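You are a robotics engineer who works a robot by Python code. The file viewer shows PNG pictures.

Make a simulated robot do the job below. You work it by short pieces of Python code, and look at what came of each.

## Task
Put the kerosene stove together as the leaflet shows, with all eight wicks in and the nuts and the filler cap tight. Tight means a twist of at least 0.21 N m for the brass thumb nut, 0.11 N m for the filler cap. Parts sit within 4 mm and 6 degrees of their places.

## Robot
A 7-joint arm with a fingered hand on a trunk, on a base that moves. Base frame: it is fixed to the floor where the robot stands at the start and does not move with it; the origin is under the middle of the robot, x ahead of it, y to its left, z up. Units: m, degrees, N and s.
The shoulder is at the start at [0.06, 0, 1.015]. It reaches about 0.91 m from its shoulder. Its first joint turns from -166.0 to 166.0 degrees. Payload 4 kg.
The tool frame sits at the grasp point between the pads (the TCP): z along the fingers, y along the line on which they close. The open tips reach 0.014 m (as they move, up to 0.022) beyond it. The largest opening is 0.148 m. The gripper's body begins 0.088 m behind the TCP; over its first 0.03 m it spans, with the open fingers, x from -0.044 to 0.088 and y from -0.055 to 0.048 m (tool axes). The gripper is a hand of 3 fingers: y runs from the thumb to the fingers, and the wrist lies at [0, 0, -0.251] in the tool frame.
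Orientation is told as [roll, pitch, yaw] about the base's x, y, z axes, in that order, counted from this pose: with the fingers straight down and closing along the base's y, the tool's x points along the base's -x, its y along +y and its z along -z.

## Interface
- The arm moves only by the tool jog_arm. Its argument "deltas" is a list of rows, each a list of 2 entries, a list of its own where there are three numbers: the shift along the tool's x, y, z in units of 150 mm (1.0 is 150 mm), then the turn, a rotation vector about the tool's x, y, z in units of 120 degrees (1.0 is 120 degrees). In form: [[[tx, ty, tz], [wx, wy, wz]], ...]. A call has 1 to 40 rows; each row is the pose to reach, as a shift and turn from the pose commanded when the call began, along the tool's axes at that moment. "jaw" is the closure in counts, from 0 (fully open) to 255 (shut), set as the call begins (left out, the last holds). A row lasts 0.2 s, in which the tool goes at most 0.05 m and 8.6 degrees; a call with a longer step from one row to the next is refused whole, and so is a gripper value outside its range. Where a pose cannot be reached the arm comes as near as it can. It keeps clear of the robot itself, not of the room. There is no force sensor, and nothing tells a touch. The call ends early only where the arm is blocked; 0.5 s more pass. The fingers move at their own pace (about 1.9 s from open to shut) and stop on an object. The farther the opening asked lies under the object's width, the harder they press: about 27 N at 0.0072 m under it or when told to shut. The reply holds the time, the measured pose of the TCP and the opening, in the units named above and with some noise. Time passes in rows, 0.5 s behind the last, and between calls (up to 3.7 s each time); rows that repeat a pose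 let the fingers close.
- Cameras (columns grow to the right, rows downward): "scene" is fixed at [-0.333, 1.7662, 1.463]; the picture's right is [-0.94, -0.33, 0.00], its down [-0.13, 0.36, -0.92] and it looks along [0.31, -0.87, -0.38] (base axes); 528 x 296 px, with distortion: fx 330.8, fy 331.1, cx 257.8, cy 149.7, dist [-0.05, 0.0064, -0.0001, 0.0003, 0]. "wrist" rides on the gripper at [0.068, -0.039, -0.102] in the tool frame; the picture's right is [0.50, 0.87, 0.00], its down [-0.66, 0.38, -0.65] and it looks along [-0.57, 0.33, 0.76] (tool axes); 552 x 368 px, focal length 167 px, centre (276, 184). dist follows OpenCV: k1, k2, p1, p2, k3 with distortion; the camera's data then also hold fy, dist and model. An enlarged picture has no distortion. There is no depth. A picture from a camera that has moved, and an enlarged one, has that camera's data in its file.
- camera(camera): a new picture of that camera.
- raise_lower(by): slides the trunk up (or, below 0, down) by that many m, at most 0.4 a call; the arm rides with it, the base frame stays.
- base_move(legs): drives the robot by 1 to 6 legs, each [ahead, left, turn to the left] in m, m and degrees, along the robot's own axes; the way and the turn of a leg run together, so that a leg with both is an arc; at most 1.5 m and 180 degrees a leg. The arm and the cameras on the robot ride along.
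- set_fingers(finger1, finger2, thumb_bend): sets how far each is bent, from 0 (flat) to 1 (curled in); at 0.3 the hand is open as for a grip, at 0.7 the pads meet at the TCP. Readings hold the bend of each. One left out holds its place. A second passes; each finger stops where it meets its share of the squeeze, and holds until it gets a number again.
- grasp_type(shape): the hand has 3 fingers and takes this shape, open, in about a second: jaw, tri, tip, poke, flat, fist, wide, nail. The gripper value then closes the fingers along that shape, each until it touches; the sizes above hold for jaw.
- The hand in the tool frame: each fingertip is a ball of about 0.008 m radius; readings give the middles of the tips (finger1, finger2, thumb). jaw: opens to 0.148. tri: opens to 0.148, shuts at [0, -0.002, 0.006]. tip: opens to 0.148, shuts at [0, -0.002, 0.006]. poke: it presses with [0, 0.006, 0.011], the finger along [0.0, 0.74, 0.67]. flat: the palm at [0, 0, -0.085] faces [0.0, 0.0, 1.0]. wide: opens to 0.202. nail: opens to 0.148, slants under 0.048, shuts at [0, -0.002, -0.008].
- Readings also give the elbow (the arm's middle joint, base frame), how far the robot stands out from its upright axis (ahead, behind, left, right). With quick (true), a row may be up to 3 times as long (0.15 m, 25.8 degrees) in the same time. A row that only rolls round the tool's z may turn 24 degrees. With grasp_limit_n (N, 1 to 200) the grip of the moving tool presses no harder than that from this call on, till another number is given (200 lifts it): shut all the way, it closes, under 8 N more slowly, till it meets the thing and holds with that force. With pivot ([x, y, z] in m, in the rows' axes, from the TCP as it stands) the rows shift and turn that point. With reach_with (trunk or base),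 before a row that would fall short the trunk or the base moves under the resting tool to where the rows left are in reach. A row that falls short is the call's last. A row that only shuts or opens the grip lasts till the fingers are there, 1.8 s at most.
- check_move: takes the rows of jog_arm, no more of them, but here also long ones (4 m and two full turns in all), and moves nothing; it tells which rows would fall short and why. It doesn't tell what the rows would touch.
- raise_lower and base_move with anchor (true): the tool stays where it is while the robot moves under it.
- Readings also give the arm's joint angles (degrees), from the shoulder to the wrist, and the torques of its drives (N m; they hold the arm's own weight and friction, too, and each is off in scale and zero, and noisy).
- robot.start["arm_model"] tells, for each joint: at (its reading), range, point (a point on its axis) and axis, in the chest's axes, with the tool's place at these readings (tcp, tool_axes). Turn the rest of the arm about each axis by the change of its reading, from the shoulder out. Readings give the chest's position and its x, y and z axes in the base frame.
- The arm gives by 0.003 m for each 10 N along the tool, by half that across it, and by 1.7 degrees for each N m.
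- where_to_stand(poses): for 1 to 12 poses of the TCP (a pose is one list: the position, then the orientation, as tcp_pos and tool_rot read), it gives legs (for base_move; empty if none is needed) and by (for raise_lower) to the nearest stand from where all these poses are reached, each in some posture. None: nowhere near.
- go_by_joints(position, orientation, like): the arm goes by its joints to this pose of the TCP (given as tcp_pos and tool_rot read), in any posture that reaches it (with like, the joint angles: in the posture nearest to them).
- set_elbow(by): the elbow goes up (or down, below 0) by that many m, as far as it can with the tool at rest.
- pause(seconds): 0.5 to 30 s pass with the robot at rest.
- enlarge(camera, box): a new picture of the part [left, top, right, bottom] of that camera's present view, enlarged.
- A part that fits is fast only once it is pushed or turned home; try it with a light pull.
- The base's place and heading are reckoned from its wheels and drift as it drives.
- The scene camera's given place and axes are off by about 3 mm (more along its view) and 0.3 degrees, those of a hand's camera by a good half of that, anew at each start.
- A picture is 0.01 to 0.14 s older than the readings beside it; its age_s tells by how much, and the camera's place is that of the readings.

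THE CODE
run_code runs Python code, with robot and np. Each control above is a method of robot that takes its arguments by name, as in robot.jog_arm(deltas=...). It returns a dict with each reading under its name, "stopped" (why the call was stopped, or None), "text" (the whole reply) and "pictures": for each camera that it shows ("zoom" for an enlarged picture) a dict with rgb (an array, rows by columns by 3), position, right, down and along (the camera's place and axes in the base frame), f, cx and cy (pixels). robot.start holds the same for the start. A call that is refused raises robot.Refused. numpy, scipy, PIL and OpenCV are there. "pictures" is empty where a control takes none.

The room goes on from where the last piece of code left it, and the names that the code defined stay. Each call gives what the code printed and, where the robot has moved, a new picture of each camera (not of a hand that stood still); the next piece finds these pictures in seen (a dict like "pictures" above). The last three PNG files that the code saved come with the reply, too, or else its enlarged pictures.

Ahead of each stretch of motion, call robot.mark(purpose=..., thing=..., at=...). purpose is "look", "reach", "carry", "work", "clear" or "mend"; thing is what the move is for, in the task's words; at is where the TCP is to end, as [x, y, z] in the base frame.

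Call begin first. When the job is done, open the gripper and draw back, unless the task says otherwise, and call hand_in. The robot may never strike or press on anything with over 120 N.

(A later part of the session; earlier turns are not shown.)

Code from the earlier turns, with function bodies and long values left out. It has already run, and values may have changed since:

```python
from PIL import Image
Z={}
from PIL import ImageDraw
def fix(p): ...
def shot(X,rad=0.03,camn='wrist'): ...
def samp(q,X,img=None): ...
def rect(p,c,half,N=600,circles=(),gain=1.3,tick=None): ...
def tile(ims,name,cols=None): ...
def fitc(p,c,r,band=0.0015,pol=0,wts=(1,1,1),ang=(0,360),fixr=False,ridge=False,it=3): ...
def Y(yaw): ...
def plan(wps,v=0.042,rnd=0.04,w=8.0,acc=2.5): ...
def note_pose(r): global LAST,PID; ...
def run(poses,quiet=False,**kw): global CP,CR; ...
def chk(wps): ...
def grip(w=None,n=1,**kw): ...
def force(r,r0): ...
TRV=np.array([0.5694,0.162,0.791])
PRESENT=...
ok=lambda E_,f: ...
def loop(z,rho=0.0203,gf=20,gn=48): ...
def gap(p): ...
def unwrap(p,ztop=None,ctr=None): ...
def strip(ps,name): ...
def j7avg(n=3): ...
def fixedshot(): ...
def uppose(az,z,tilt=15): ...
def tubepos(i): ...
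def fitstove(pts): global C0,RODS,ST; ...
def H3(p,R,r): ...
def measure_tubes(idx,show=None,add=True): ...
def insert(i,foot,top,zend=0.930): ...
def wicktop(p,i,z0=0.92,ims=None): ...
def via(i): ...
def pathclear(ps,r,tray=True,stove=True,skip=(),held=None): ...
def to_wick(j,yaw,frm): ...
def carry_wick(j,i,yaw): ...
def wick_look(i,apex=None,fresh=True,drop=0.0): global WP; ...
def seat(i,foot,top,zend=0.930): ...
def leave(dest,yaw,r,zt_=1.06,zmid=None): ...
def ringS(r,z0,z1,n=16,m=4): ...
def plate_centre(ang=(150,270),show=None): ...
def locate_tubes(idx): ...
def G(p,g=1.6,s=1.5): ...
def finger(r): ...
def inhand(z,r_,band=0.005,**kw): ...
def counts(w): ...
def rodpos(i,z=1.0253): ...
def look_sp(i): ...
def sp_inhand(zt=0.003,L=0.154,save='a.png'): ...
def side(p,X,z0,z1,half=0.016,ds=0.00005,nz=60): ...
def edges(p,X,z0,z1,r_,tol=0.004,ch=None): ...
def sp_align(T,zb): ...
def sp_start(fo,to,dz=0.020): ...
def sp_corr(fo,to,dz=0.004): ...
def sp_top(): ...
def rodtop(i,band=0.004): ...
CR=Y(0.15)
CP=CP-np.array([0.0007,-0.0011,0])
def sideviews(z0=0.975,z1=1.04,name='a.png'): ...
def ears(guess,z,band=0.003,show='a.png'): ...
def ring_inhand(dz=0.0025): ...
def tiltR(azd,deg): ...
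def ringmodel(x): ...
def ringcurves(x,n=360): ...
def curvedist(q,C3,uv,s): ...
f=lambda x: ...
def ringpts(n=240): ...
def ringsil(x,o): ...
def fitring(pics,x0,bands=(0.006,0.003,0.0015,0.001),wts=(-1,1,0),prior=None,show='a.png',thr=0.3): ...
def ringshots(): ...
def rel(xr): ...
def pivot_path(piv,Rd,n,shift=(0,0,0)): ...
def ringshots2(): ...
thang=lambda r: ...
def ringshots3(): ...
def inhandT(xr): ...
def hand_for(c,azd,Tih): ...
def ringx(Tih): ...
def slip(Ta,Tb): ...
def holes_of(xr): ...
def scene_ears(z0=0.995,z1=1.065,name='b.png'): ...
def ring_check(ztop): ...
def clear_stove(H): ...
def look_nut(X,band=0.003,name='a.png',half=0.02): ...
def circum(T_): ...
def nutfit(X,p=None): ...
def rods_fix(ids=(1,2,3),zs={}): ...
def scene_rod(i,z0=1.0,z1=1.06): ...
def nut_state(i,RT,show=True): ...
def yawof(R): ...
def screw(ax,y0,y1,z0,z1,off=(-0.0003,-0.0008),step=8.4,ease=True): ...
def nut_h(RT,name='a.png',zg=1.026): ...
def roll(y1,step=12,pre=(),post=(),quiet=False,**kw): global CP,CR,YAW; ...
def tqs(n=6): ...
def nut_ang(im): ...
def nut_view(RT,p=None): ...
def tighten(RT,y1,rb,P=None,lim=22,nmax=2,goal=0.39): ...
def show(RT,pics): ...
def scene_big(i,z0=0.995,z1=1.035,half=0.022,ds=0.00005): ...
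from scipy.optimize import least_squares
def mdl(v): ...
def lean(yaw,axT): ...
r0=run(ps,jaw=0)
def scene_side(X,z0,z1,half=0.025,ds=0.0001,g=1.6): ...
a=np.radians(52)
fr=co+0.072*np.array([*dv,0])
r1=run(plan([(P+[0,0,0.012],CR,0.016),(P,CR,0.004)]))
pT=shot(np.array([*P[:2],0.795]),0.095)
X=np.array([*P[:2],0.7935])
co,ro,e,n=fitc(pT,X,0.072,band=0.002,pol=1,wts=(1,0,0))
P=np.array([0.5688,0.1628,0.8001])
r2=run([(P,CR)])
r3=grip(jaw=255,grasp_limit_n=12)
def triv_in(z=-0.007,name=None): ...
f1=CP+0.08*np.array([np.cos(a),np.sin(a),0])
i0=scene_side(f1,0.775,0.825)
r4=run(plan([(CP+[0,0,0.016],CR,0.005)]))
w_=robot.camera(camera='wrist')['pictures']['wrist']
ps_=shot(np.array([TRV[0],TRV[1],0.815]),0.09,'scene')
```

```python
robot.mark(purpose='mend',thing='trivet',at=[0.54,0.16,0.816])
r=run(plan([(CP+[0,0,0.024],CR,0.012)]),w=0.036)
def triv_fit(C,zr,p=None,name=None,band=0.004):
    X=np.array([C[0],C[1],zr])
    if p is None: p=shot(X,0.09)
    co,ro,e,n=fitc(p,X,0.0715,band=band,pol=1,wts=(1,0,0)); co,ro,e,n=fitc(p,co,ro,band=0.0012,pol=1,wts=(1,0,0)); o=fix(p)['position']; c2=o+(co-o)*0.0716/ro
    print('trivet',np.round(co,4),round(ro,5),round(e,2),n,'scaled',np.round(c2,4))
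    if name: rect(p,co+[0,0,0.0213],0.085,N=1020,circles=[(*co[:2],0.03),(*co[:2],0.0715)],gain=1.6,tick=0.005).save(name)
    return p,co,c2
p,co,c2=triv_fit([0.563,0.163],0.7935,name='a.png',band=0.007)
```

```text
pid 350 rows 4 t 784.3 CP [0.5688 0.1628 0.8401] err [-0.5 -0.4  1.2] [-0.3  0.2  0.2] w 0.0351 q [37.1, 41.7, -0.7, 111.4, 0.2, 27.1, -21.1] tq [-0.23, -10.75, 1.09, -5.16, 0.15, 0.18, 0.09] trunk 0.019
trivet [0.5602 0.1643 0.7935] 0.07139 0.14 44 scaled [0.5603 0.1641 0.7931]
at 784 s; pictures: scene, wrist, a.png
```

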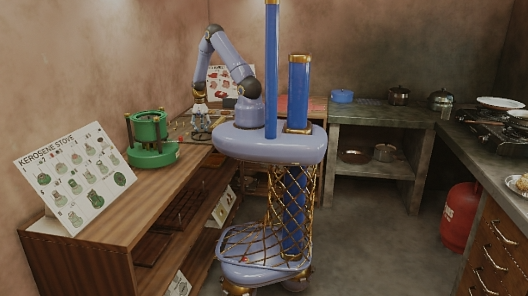

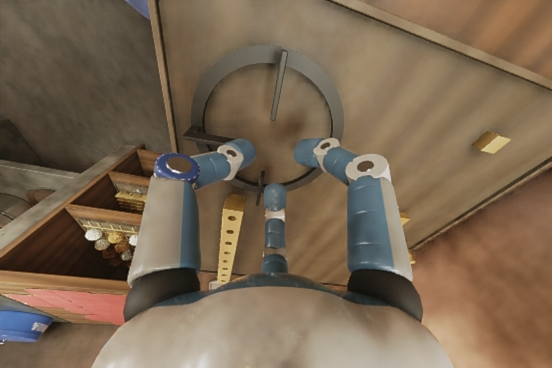

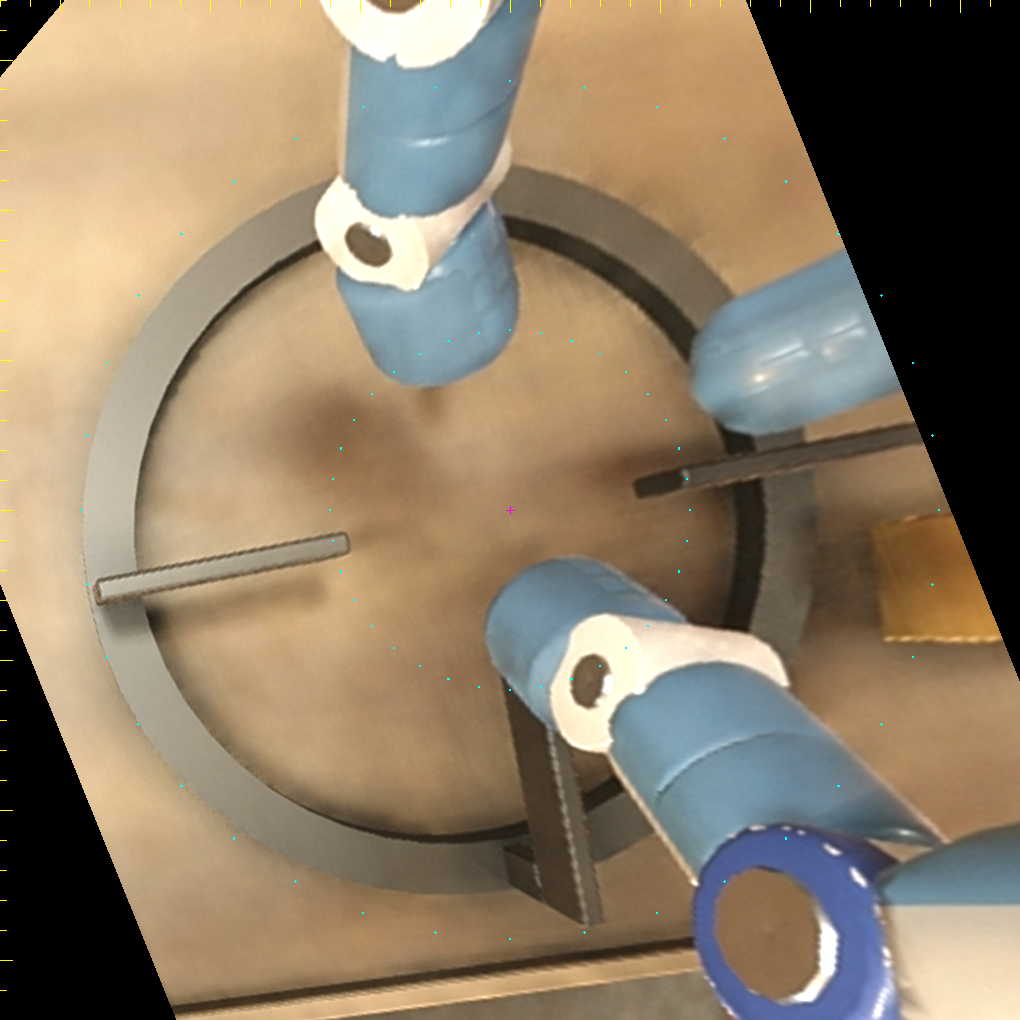

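```python
Cv=np.array([0.5603,0.1641,0.7931]); eA=np.array([np.cos(np.radians(11)),np.sin(np.radians(11)),0])
P=Cv-eA*0.0215; P[2]=0.8122
ps=plan([(P+[0.012,0.001,0.033],Y(-88),0.008),(P+[0,0,0.028],Y(-79),0.008),(P,Y(-79),0.008)],rnd=0.01); print(len(ps),chk([(P,Y(-79))]))
for k,(P_,R_) in enumerate(ps): print(k,np.round(P_,3),round(yawof(R_),1),end=' | ')
```

```text
9 every row is in reach
fingertips at the last pose, as now bent (base frame): [[0.548, 0.183, 0.808], [0.556, 0.14, 0.808], [0.514, 0.154, 0.808]]
0 [0.566 0.163 0.841] -96.6 | 1 [0.559 0.162 0.843] -92.6 | 2 [0.552 0.161 0.844] -88.4 | 3 [0.545 0.16  0.842] -83.1 | 4 [0.54  0.16  0.837] -79.0 | 5 [0.539 0.16  0.83 ] -79.0 | 6 [0.539 0.16  0.822] -79.0 | 7 [0.539 0.16  0.815] -79.0 | 8 [0.539 0.16  0.812] -79.0 |
at 784 s; pictures: scene, wrist
```

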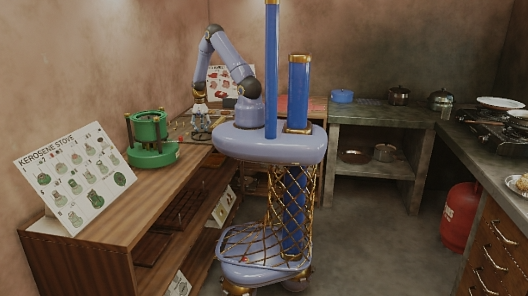

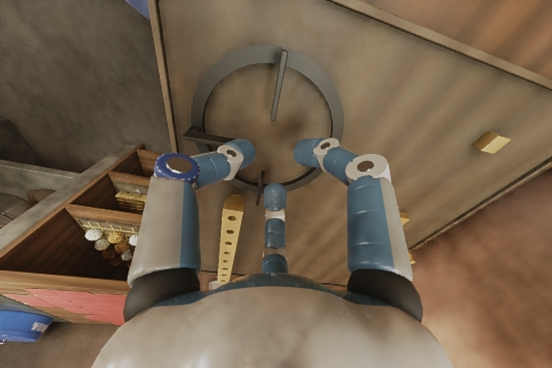

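```python
ps=plan([(P+[0,0,0.031],Y(-79),0.0045),(P,Y(-79),0.008)],rnd=0.006); print(len(ps),[round(x[0][2],3) for x in ps])
r1=run(ps,w=0.142); YAW=-79.0; print(r1['fingertips'])
p,co,c2=triv_fit(Cv,0.7931,name='a.png')
```

```text
12 [np.float64(0.84), np.float64(0.841), np.float64(0.841), np.float64(0.842), np.float64(0.842), np.float64(0.842), np.float64(0.842), np.float64(0.838), np.float64(0.83), np.float64(0.822), np.float64(0.815), np.float64(0.812)]
pid 351 rows 12 t 787.0 CP [0.5392 0.16   0.8122] err [ 0.3 -2.1  1.5] [-0.4  0.1 -0. ] w 0.1431 q [42.6, 43.7, 3.0, 115.9, -7.0, 20.5, -35.9] tq [-0.12, -10.51, 0.93, -4.24, 0.13, 0.07, 0.08] trunk 0.019
[[0.0689, 0.0404, 0.0055], [-0.0681, 0.0391, 0.0056], [0.0001, -0.0799, 0.0063]]
trivet [0.5577 0.1651 0.7931] 0.07143 0.09 43 scaled [0.5578 0.165  0.7928]
at 787 s; pictures: scene, wrist, a.png
```

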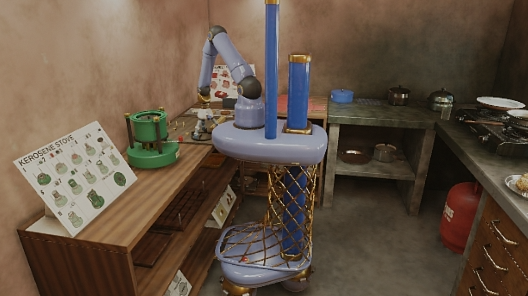

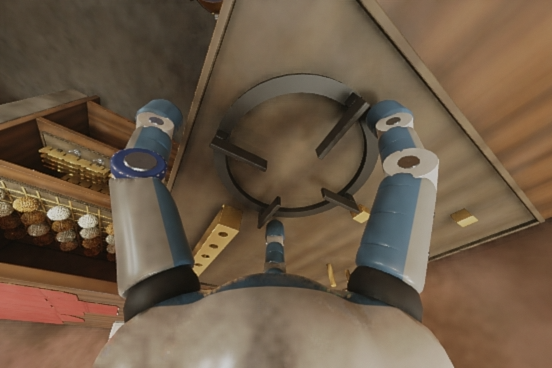

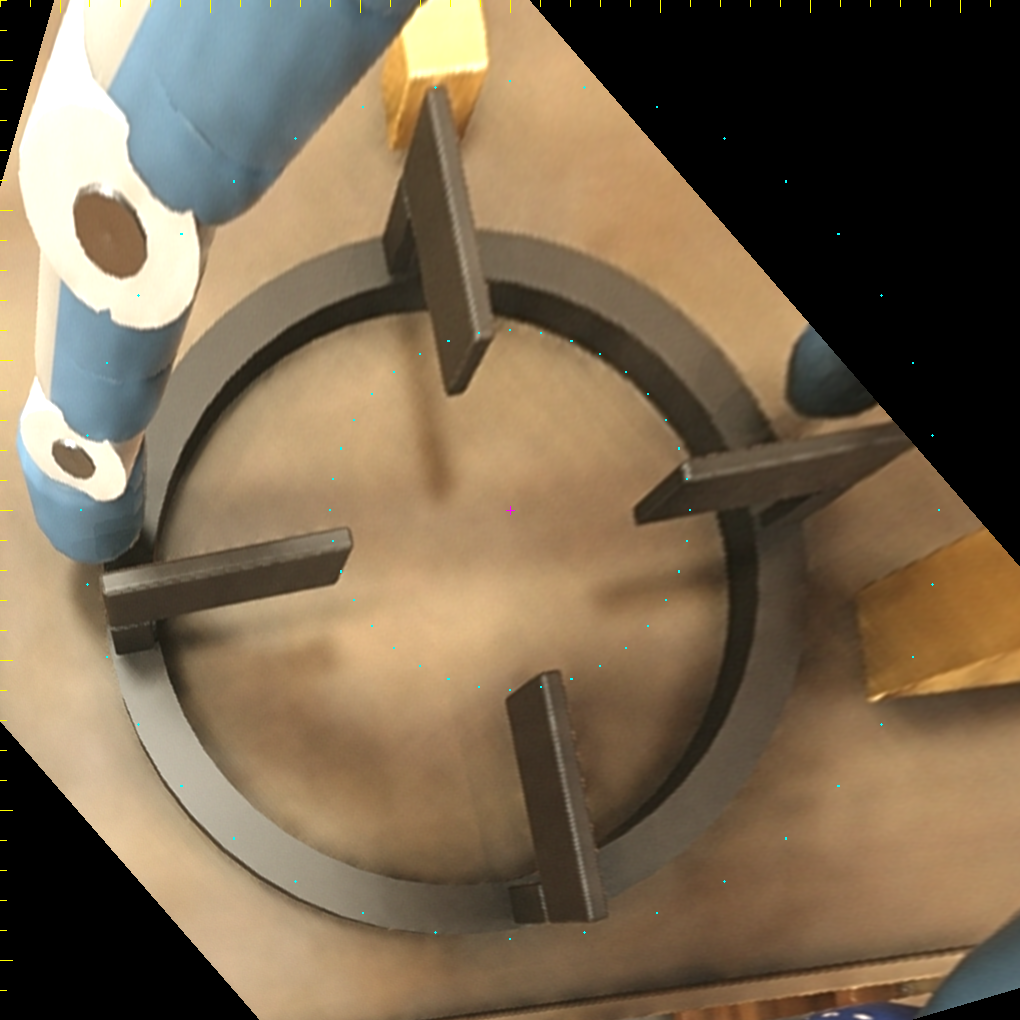

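```python
P=np.array([0.5372,0.1609,0.8118])
r2=run([(P,CR)]); r3=grip(0.082,grasp_limit_n=14); print(np.round(force(r3,r2),1),r3['fingertips'],r3['bend'])
p,co,c2=triv_fit([0.556,0.165],0.7929,name='a.png',band=0.007); print((c2-CP)*1e3)
r=robot.pause(seconds=0.5); note_pose(r); print(r['fingertips'],r['width'])
w1=shot(np.array([*co[:2],0.805]),0.085); Image.fromarray(np.clip(w1['rgb']*1.5,0,255).astype(np.uint8)).resize((1104,736)).save('b.png')
```

```text
pid 352 rows 1 t 787.5 CP [0.5372 0.1609 0.8118] err [ 0.4 -1.6  1.2] [-0.4  0.1 -0. ] w 0.1431 q [42.5, 43.6, 3.0, 116.4, -7.0, 20.0, -35.9] tq [0.16, -10.81, 1.25, -3.87, 0.16, 0.15, 0.01] trunk 0.019
pid 353 rows 1 t 789.4 CP [0.5372 0.1609 0.8118] err [ 0.3 -1.7  1.3] [-0.4  0.1 -0. ] w 0.0829 q [42.5, 43.6, 3.0, 116.3, -7.0, 20.1, -35.9] tq [0.52, -10.87, 1.29, -4.37, 0.19, 0.17, 0.01] trunk 0.019
[ 0.1  0.2 -0.9] [[0.0333, 0.0248, 0.0053], [-0.0358, 0.0249, 0.0058], [0.0005, -0.0581, 0.0059]] [0.52, 0.51, 0.44]
trivet [0.5536 0.1637 0.7929] 0.07186 0.18 44 scaled [0.5534 0.1639 0.7933]
[ 16.1697   3.0154 -18.459 ]
[[0.0335, 0.0232, 0.0054], [-0.0365, 0.0238, 0.0062], [-0.0007, -0.06, 0.0061]] 0.0832
at 790 s; pictures: scene, wrist, a.png, b.png
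```

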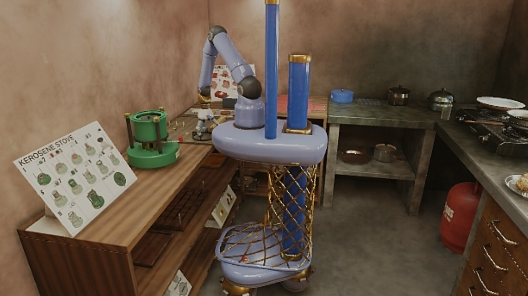

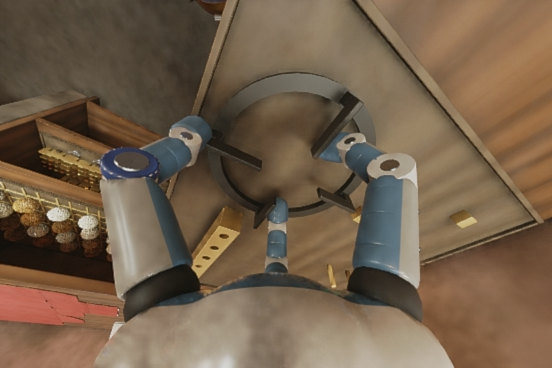

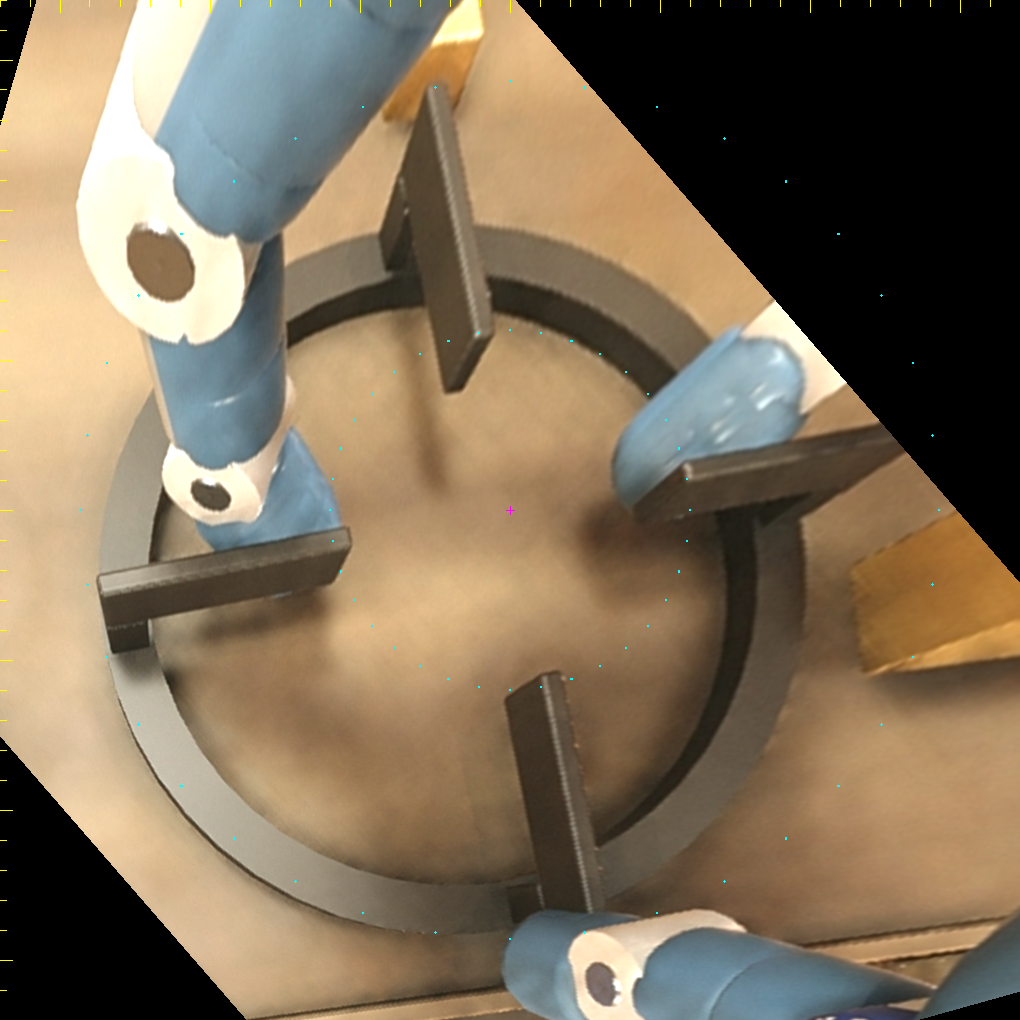

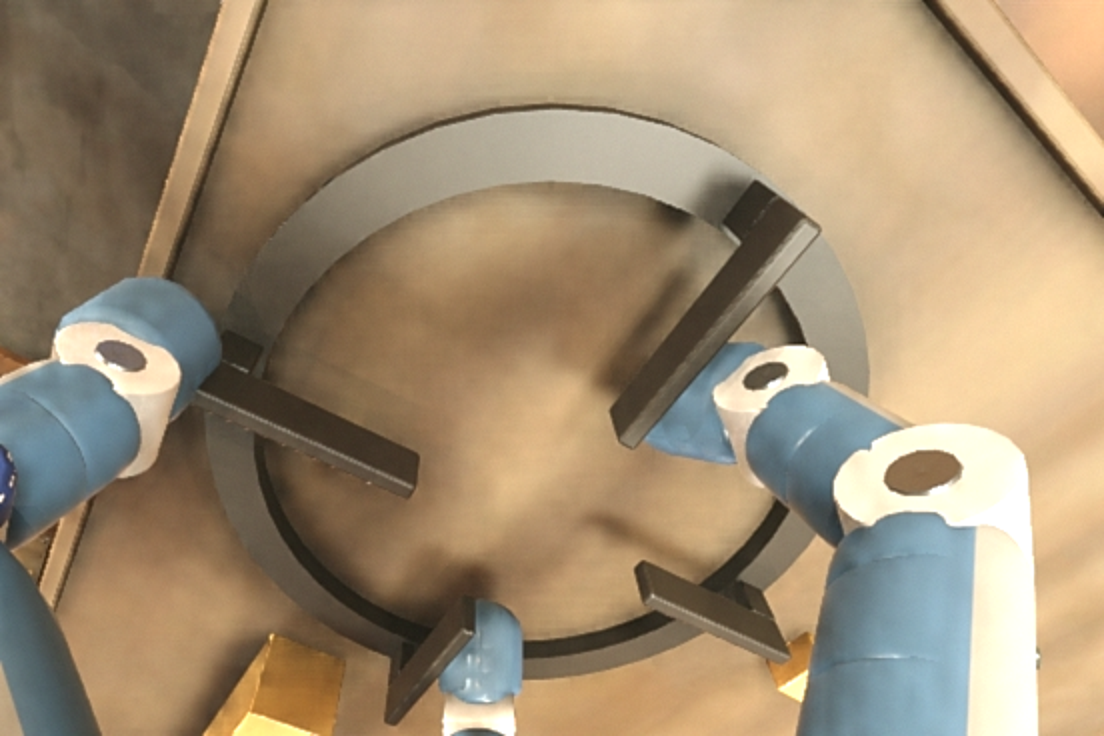

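```python
robot.mark(purpose='carry',thing='trivet',at=[0.634,0.51,1.033])
r4=run(plan([(CP+[0,0,0.016],CR,0.004)])); print(np.round(force(r4,r2),1),r4['fingertips'])
p,co,c2=triv_fit([0.5535,0.164],CP[2]-0.0195,name='a.png',band=0.005); print((c2-CP)*1e3)
ps_=shot(np.array([*co[:2],0.815]),0.07,'scene'); Image.fromarray(np.clip(ps_['rgb']*1.4,0,255).astype(np.uint8)).resize((1056,592)).save('b.png')
```

```text
pid 355 rows 6 t 791.3 CP [0.5372 0.1609 0.8278] err [ 1.3 -0.5  0.3] [-0.4  0.2 -0. ] w 0.0833 q [42.8, 41.3, 3.3, 116.8, -6.9, 22.0, -36.0] tq [-0.11, -11.13, 1.25, -4.96, 0.17, 0.15, 0.04] trunk 0.019
[-0.2 -0.1 -2.2] [[0.0357, 0.0232, 0.006], [-0.0366, 0.0254, 0.006], [-0.0007, -0.06, 0.0061]]
trivet [0.5517 0.163  0.8083] 0.07155 0.12 58 scaled [0.5518 0.1629 0.8082]
[ 14.5938   2.0472 -19.5906]
at 791 s; pictures: scene, wrist, a.png, b.png
```

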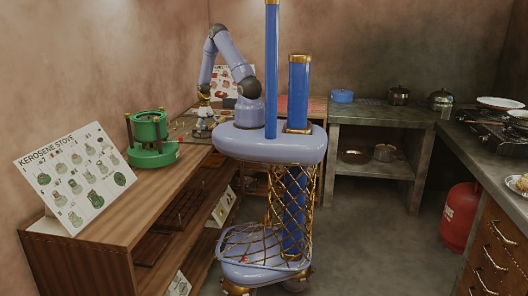

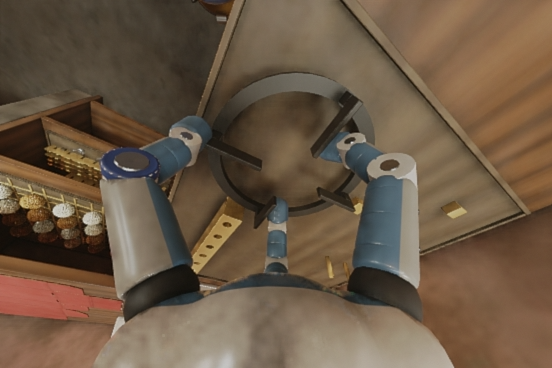

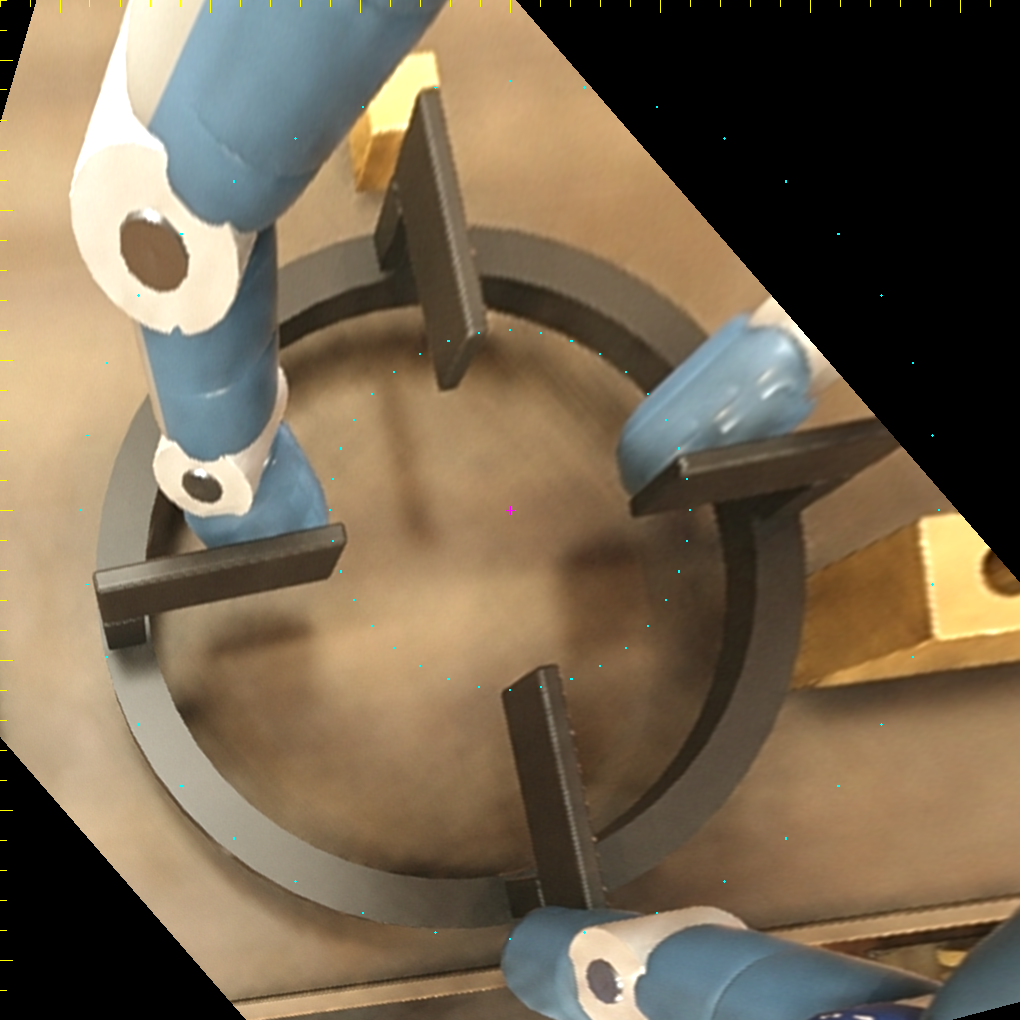

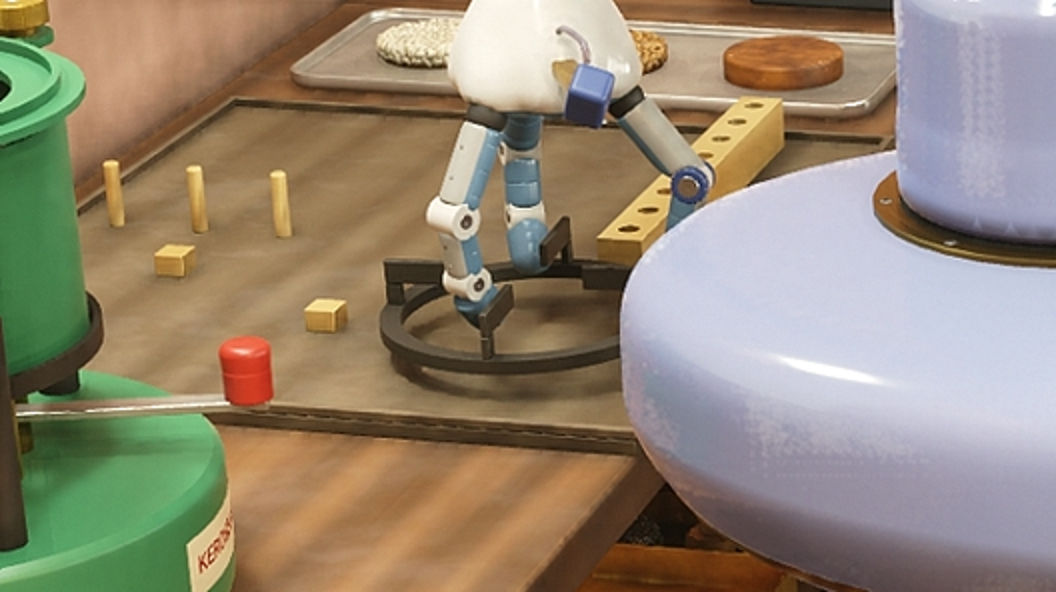

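```python
r=robot.pause(seconds=1.0); note_pose(r); print(r['clock'],r['fingertips'],r['width'])
p,co,c2=triv_fit([0.5518,0.163],CP[2]-0.0195,name='a.png',band=0.004); print((c2-CP)*1e3)
```

```text
792.3 [[0.0357, 0.0232, 0.006], [-0.0366, 0.0254, 0.006], [-0.0007, -0.06, 0.0061]] 0.0833
trivet [0.5518 0.163  0.8083] 0.0715 0.13 58 scaled [0.5519 0.163  0.8081]
[ 14.6531   2.0661 -19.6807]
at 792 s; pictures: scene, wrist, a.png
```

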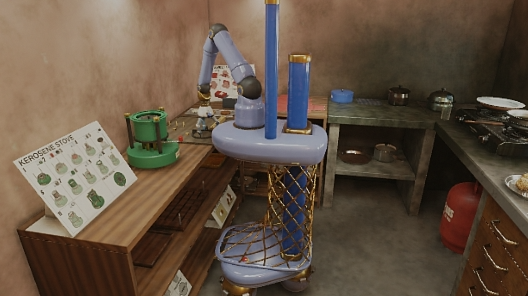

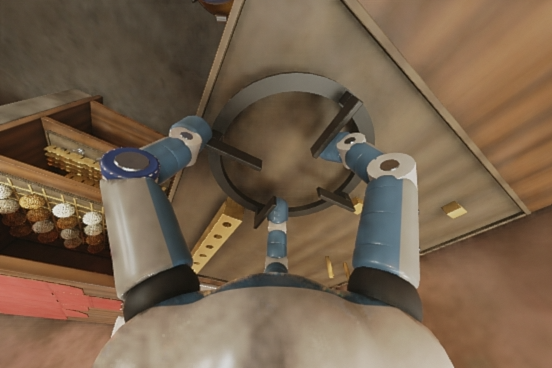

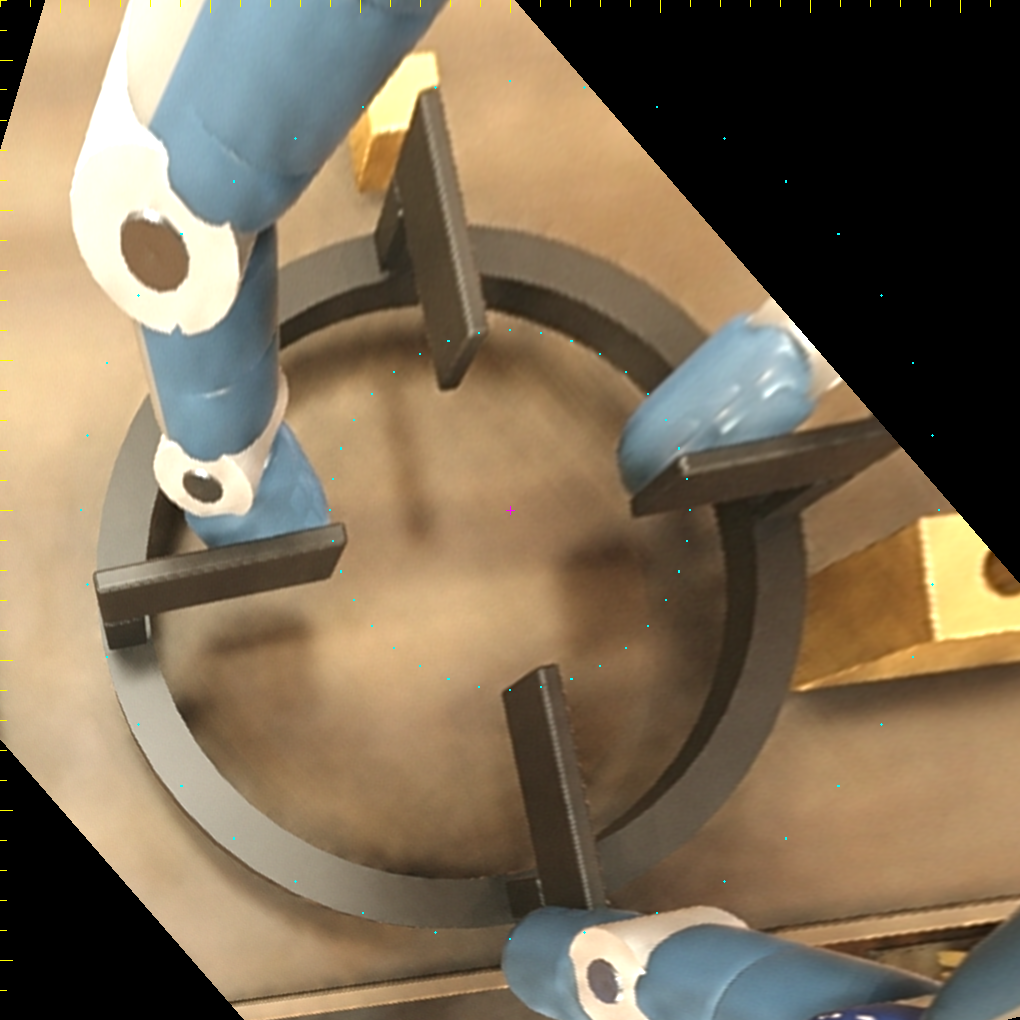

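```python
offTv=CR.T@(c2-CP); RF=Y(-63.8); T=np.array([0.649,0.5175,0])-RF@offTv; T[2]=1.056
wps=[(CP+[0.005,0.005,0.08],Y(-79),0.02),(np.array([0.58,0.27,1.075]),Y(-73),0.03),(np.array([0.625,0.47,1.082]),Y(-65),0.03),(T,RF,0.015)]
ps=plan(wps,v=0.03,rnd=0.07)
ang=np.linspace(0,2*np.pi,48,endpoint=False); held=(np.array([[offTv[0]+0.068*np.cos(t),offTv[1]+0.068*np.sin(t),offTv[2]+0.003] for t in ang]),np.full(48,0.004))
PRESENT.clear()
print(len(ps),pathclear(ps[2:],0.05,skip=('trivet',),held=held),chk(wps))
r5=run(ps); YAW=-63.8; print(r5['fingertips'])
Xc=CP+CR@offTv; p,co,c2=triv_fit(Xc,Xc[2],band=0.003); print((c2-CP)*1e3)
pL=shot(np.array([0.649,0.5175,1.015]),0.1); Z['lip']=pL
rect(pL,np.array([0.649,0.5175,1.0127]),0.115,N=1150,circles=[(0.649,0.5175,0.0735),(0.649,0.5175,0.0765)],gain=1.3,tick=0.005).save('a.png')
ps_=shot(np.array([0.649,0.5175,1.02]),0.09,'scene'); Image.fromarray(np.clip(ps_['rgb']*1.4,0,255).astype(np.uint8)).resize((1056,592)).save('b.png')
```

```text
23 (15.9, 'rods') every row is in reach
fingertips at the last pose, as now bent (base frame): [[0.642, 0.553, 1.05], [0.674, 0.489, 1.05], [0.582, 0.485, 1.05]]
pid 357 rows 23 t 797.3 CP [0.6354 0.5117 1.056 ] err [-0.1 -1.3 -0.5] [-0.2 -0.1 -0.1] w 0.0835 q [8.4, 24.3, 22.3, 96.0, -10.4, 61.8, -0.2] tq [0.47, -10.27, 2.24, -8.48, 0.24, 0.07, 0.03] trunk 0.019
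[[0.0357, 0.0232, 0.006], [-0.0366, 0.0254, 0.006], [-0.0007, -0.06, 0.0061]]
trivet [0.6482 0.5178 1.0363] 0.07108 0.21 38 scaled [0.6488 0.5175 1.0354]
[ 13.3939   5.8202 -20.583 ]
at 797 s; pictures: scene, wrist, a.png, b.png
```

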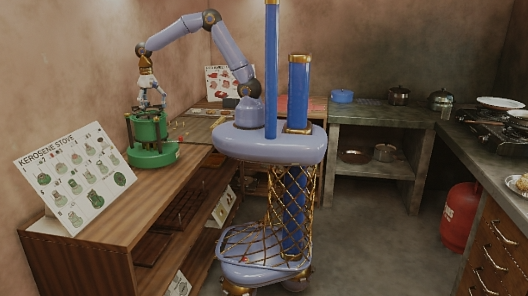

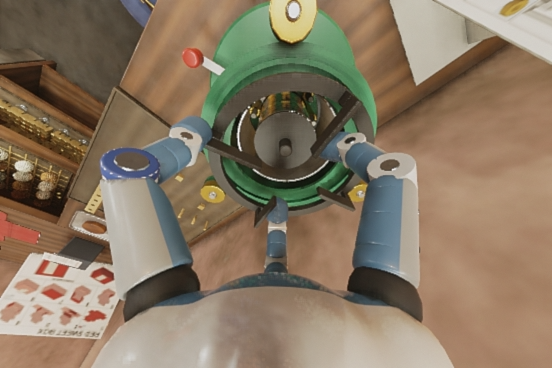

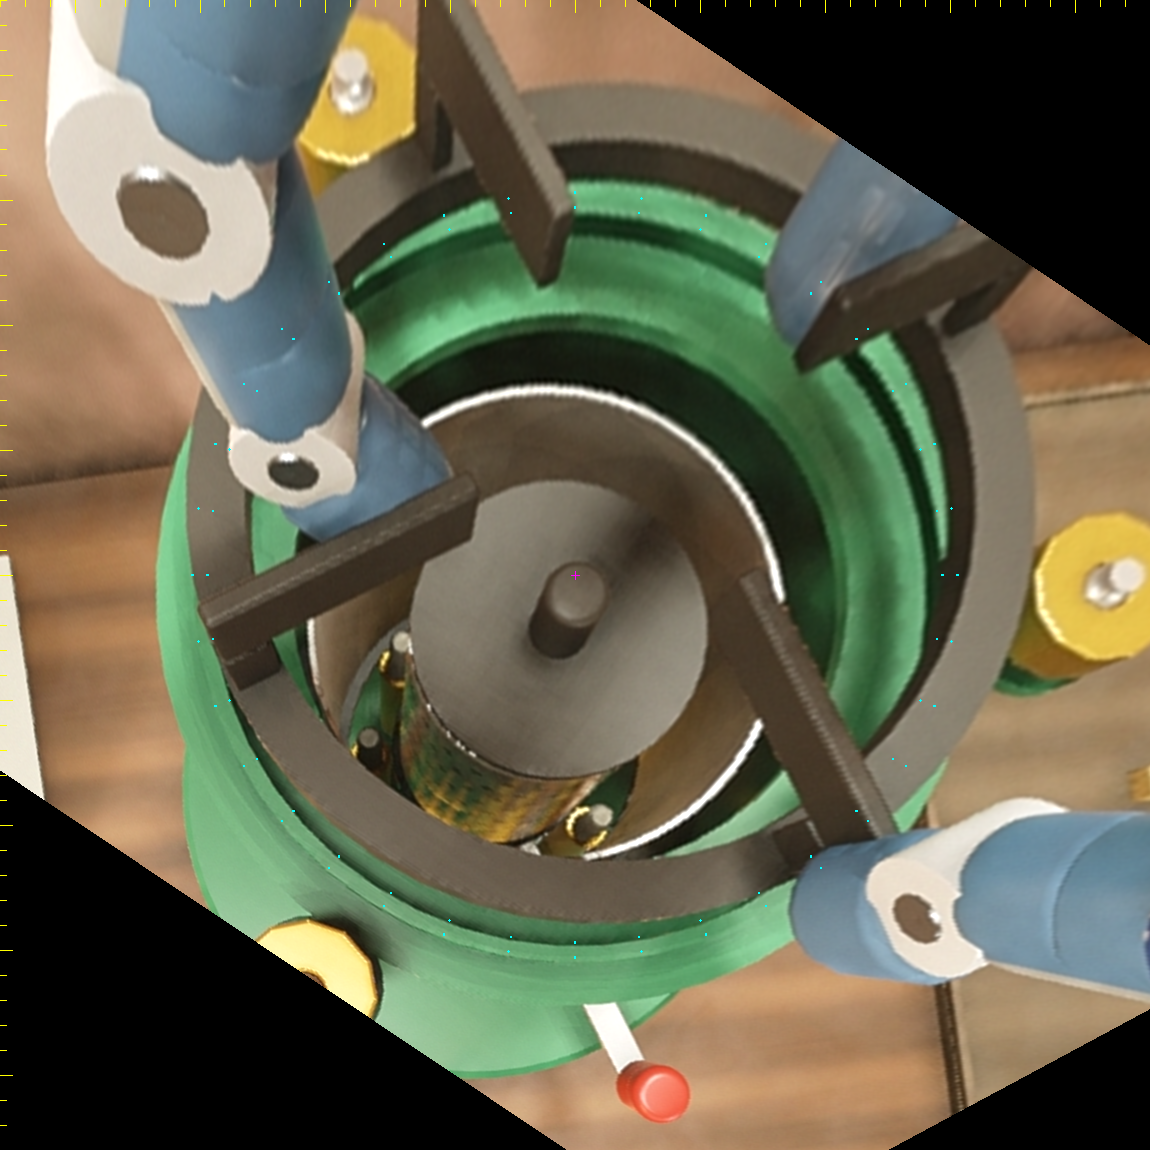

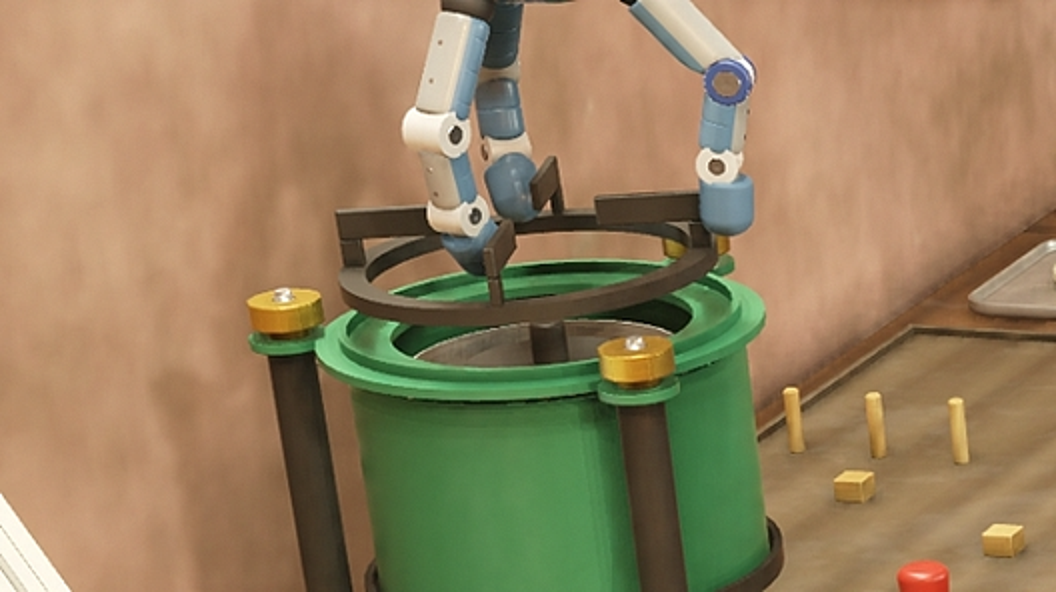

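```python
def fit_pts(p,c,r,z,band,angs,wts,pol):
    q=fix(p); pts=[]; s=np.arange(-band,band,0.00004)
    for t in np.radians(angs):
        e=np.array([np.cos(t),np.sin(t)]); n_=np.array([-e[1],e[0]]); P=np.zeros((7,len(s),3)); P[...,:2]=np.array(c[:2])+e*(r+s)[None,:,None]+n_*np.linspace(-0.001,0.001,7)[:,None,None]; P[...,2]=z
        I=samp(q,P).mean(0)@np.array(wts,float); from scipy.ndimage import gaussian_filter1d as gf; g=gf(I,5,order=1)*pol; k=np.argmax(g[8:-8])+8
        if g[k]>0.25 and 9<k<len(s)-10: pts.append(np.array(c[:2])+e*(r+s[k]))
    pts=np.array(pts); f=least_squares(lambda v:np.linalg.norm(pts-v[:2],axis=1)-v[2],[c[0],c[1],r],loss='soft_l1',f_scale=0.00015); return f.x,len(pts),np.median(np.abs(f.fun))*1e3,pts
pL=shot(np.array([0.649,0.5175,1.02]),0.085); o=fix(pL)['position']
v1,n,e,pts=fit_pts(pL,[0.6483,0.518],0.0735,1.0127,0.0015,list(range(-30,36,3))+list(range(-95,-55,3))+list(range(120,196,3)),(0,1,0),1); print('lip inner',v1,n,e)
v2,n,e,pt2=fit_pts(pL,[0.6483,0.518],0.0577,1.0077,0.0025,list(range(-100,40,3)),(0,1,0),1); print('opening',v2,n,e)
v3,n,e,pt3=fit_pts(pL,[0.6483,0.518],0.086,1.0077,0.002,list(range(75,135,3))+list(range(160,205,3)),(-0.5,1,0),-1); print('rim',v3,n,e)
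v4,n,e,pt4=fit_pts(pL,[0.6485,0.5177],0.0714,1.0358,0.0018,list(range(-125,-72,3))+list(range(-40,20,3))+list(range(65,112,3))+list(range(125,195,3)),(1,1,0),1); print('trivet',v4,n,e)
v5,n,e,pt5=fit_pts(pL,[0.6485,0.5177],0.0612,1.0358,0.0018,list(range(125,195,3))+list(range(-140,-125,3))+list(range(90,112,3)),(0,1,0),-1); print('trivet inner near',v5,n,e)
im=rect(pL,np.array([0.6485,0.5177,1.0358]),0.08,N=1000,circles=[(*v4,)],gain=1.5,tick=0.005); d=ImageDraw.Draw(im)
for q_ in pt4: x=500-(q_[1]-0.5177)*6250; y=500-(q_[0]-0.6485)*6250; d.ellipse([x-2,y-2,x+2,y+2],fill=(255,0,255))
im.save('a.png')
```

```text
lip inner [0.6482 0.5174 0.0732] 57 0.06499913411915637
opening [0.6482 0.5173 0.0575] 39 0.0411713177084147
rim [0.648  0.5174 0.0854] 27 0.08700921430933317
trivet [0.6487 0.5175 0.0714] 60 0.2510353691665898
trivet inner near [0.6486 0.518  0.0602] 22 0.2012022550011809
at 797 s; pictures: a.png
```

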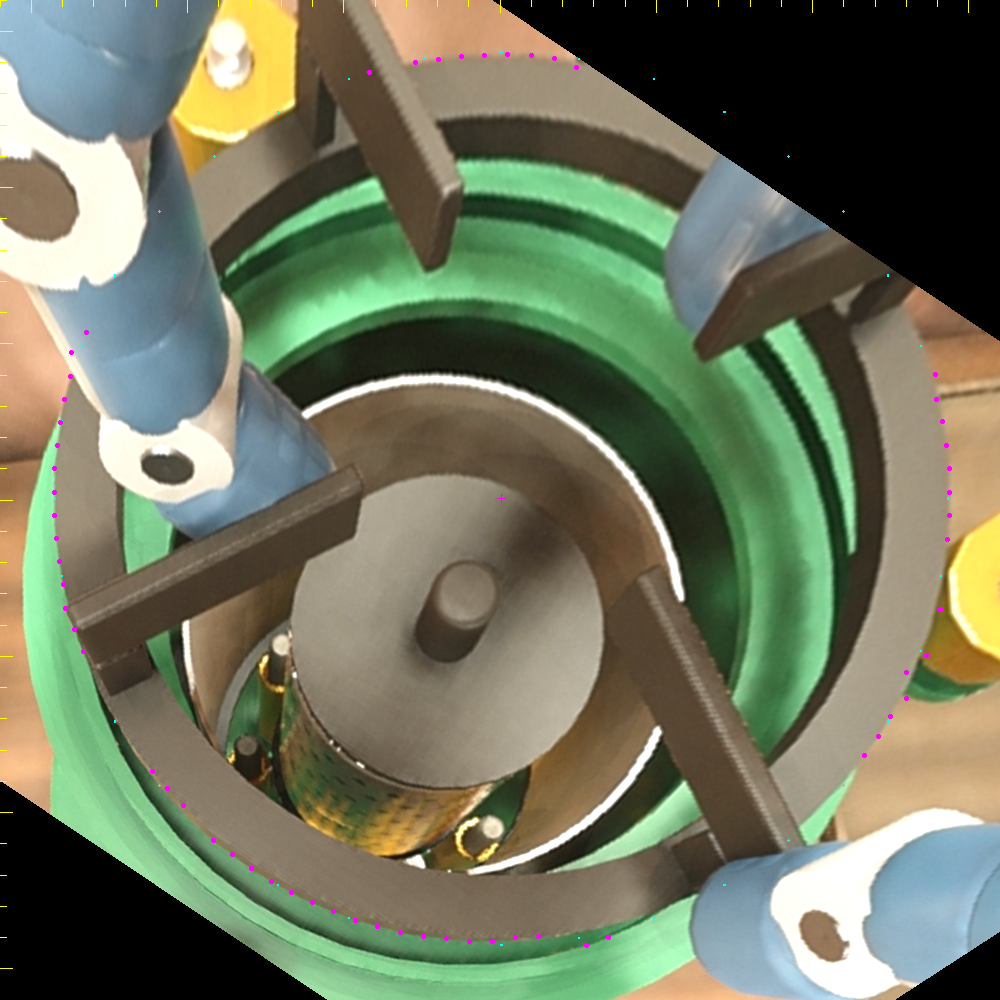

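```python
P=np.array([CP[0]-0.0003,CP[1]-0.0002,1.0334])
r6=run(plan([(P+[0,0,0.009],CR,0.007),(P,CR,0.0025)])); print(np.round(force(r6,r5),1),r6['fingertips'])
pL=shot(np.array([0.6485,0.5174,1.012]),0.09)
rect(pL,np.array([0.6485,0.5174,1.0135]),0.09,N=1080,circles=[(0.6483,0.5173,0.0714)],gain=1.4,tick=0.005).save('a.png')
ps_=shot(np.array([0.649,0.5175,1.015]),0.09,'scene'); Image.fromarray(np.clip(ps_['rgb']*1.4,0,255).astype(np.uint8)).resize((1056,592)).save('b.png')
```

```text
pid 358 rows 8 t 799.0 CP [0.6351 0.5115 1.0334] err [-0.8 -1.1  2.4] [-0.  -0.2 -0.1] w 0.0835 q [8.0, 25.7, 21.8, 98.1, -11.0, 58.1, 0.4] tq [-0.1, -9.63, 2.04, -7.53, 0.19, -0.01, 0.08] trunk 0.019
[-0.2 -0.2  2.7] [[0.0357, 0.0232, 0.006], [-0.0366, 0.0254, 0.006], [-0.0007, -0.06, 0.0061]]
at 799 s; pictures: scene, wrist, a.png, b.png
```

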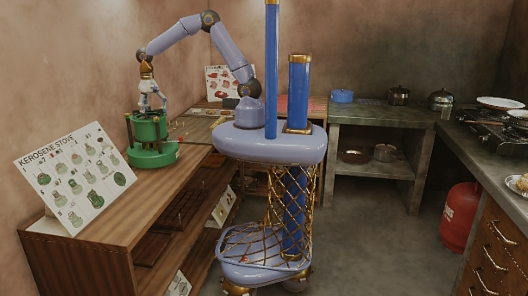

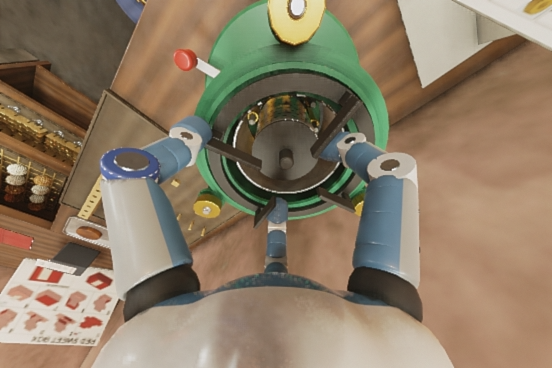

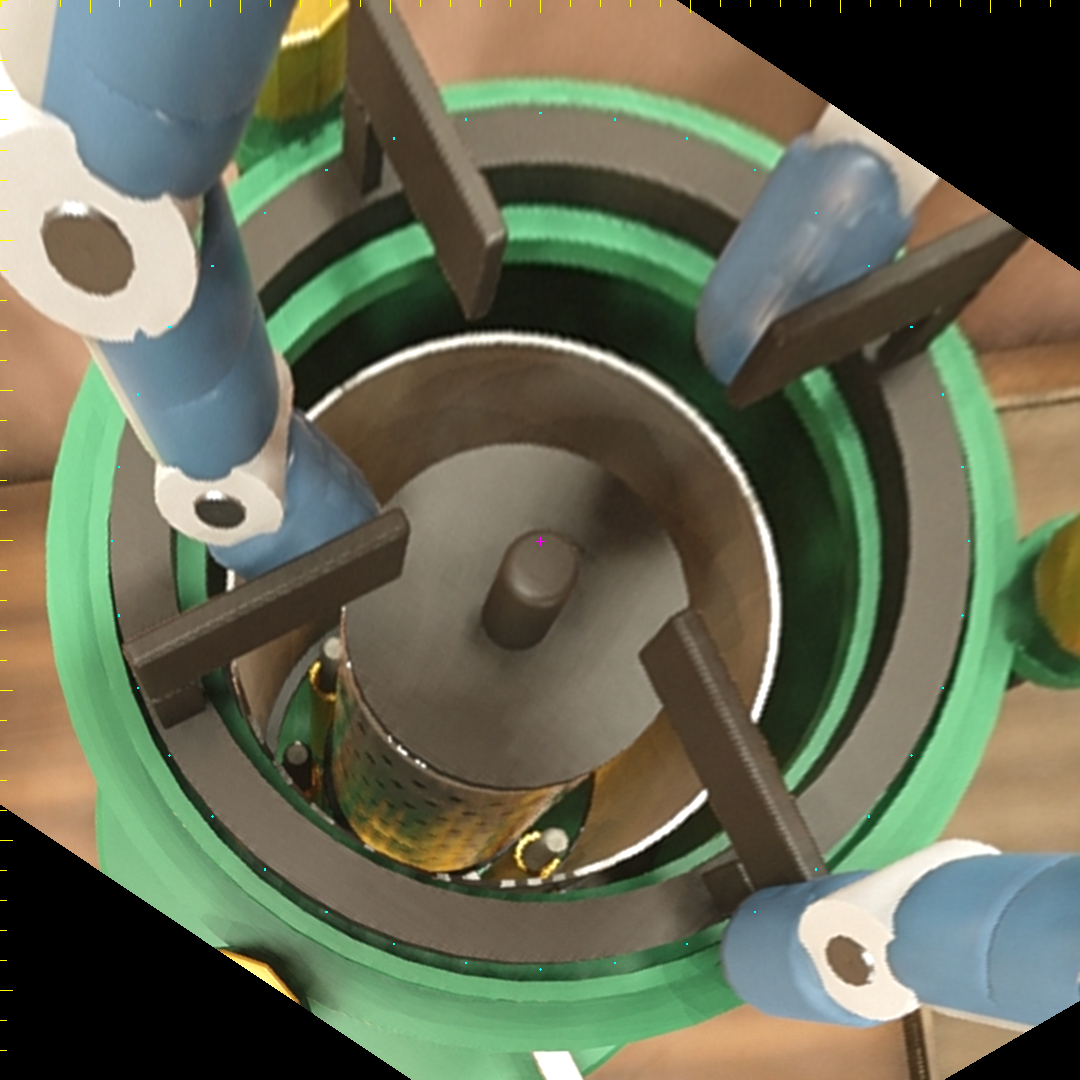

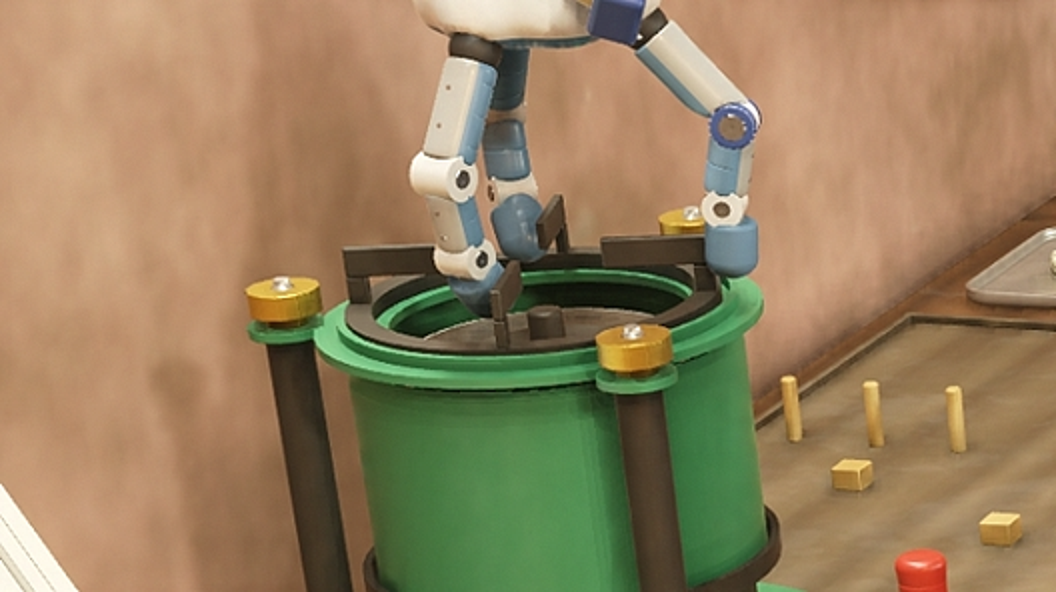

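```python
T=CP+[0,0,0.075]
robot.mark(purpose='clear',thing='trivet',at=T.tolist())
r=run([(CP,CR)]*4+plan([(CP+[0,0,0.03],CR,0.01),(T,CR,0.025)]),w=0.128); print(r['fingertips'])
pL=shot(np.array([0.6485,0.5174,1.012]),0.115); Z['final']=pL
rect(pL,np.array([0.6485,0.5174,1.0135]),0.125,N=1250,circles=[(0.6483,0.5173,0.0714)],gain=1.3,tick=0.005).save('a.png')
ps_=shot(np.array([0.649,0.5175,0.92]),0.24,'scene'); Image.fromarray(np.clip(ps_['rgb']*1.3,0,255).astype(np.uint8)).resize((1584,888)).save('b.png')
```

```text
pid 359 rows 11 t 802.9 CP [0.6351 0.5115 1.1084] err [-0.9 -0.4  0.8] [-0.1  0.3 -0.2] w 0.1285 q [8.3, 21.5, 22.4, 90.4, -8.6, 70.0, -1.5] tq [-0.57, -9.51, 1.9, -8.0, 0.16, 0.1, 0.1] trunk 0.019
[[0.0626, 0.0355, 0.006], [-0.0618, 0.0352, 0.0056], [-0.0003, -0.0731, 0.0061]]
at 803 s; pictures: scene, wrist, a.png, b.png
```

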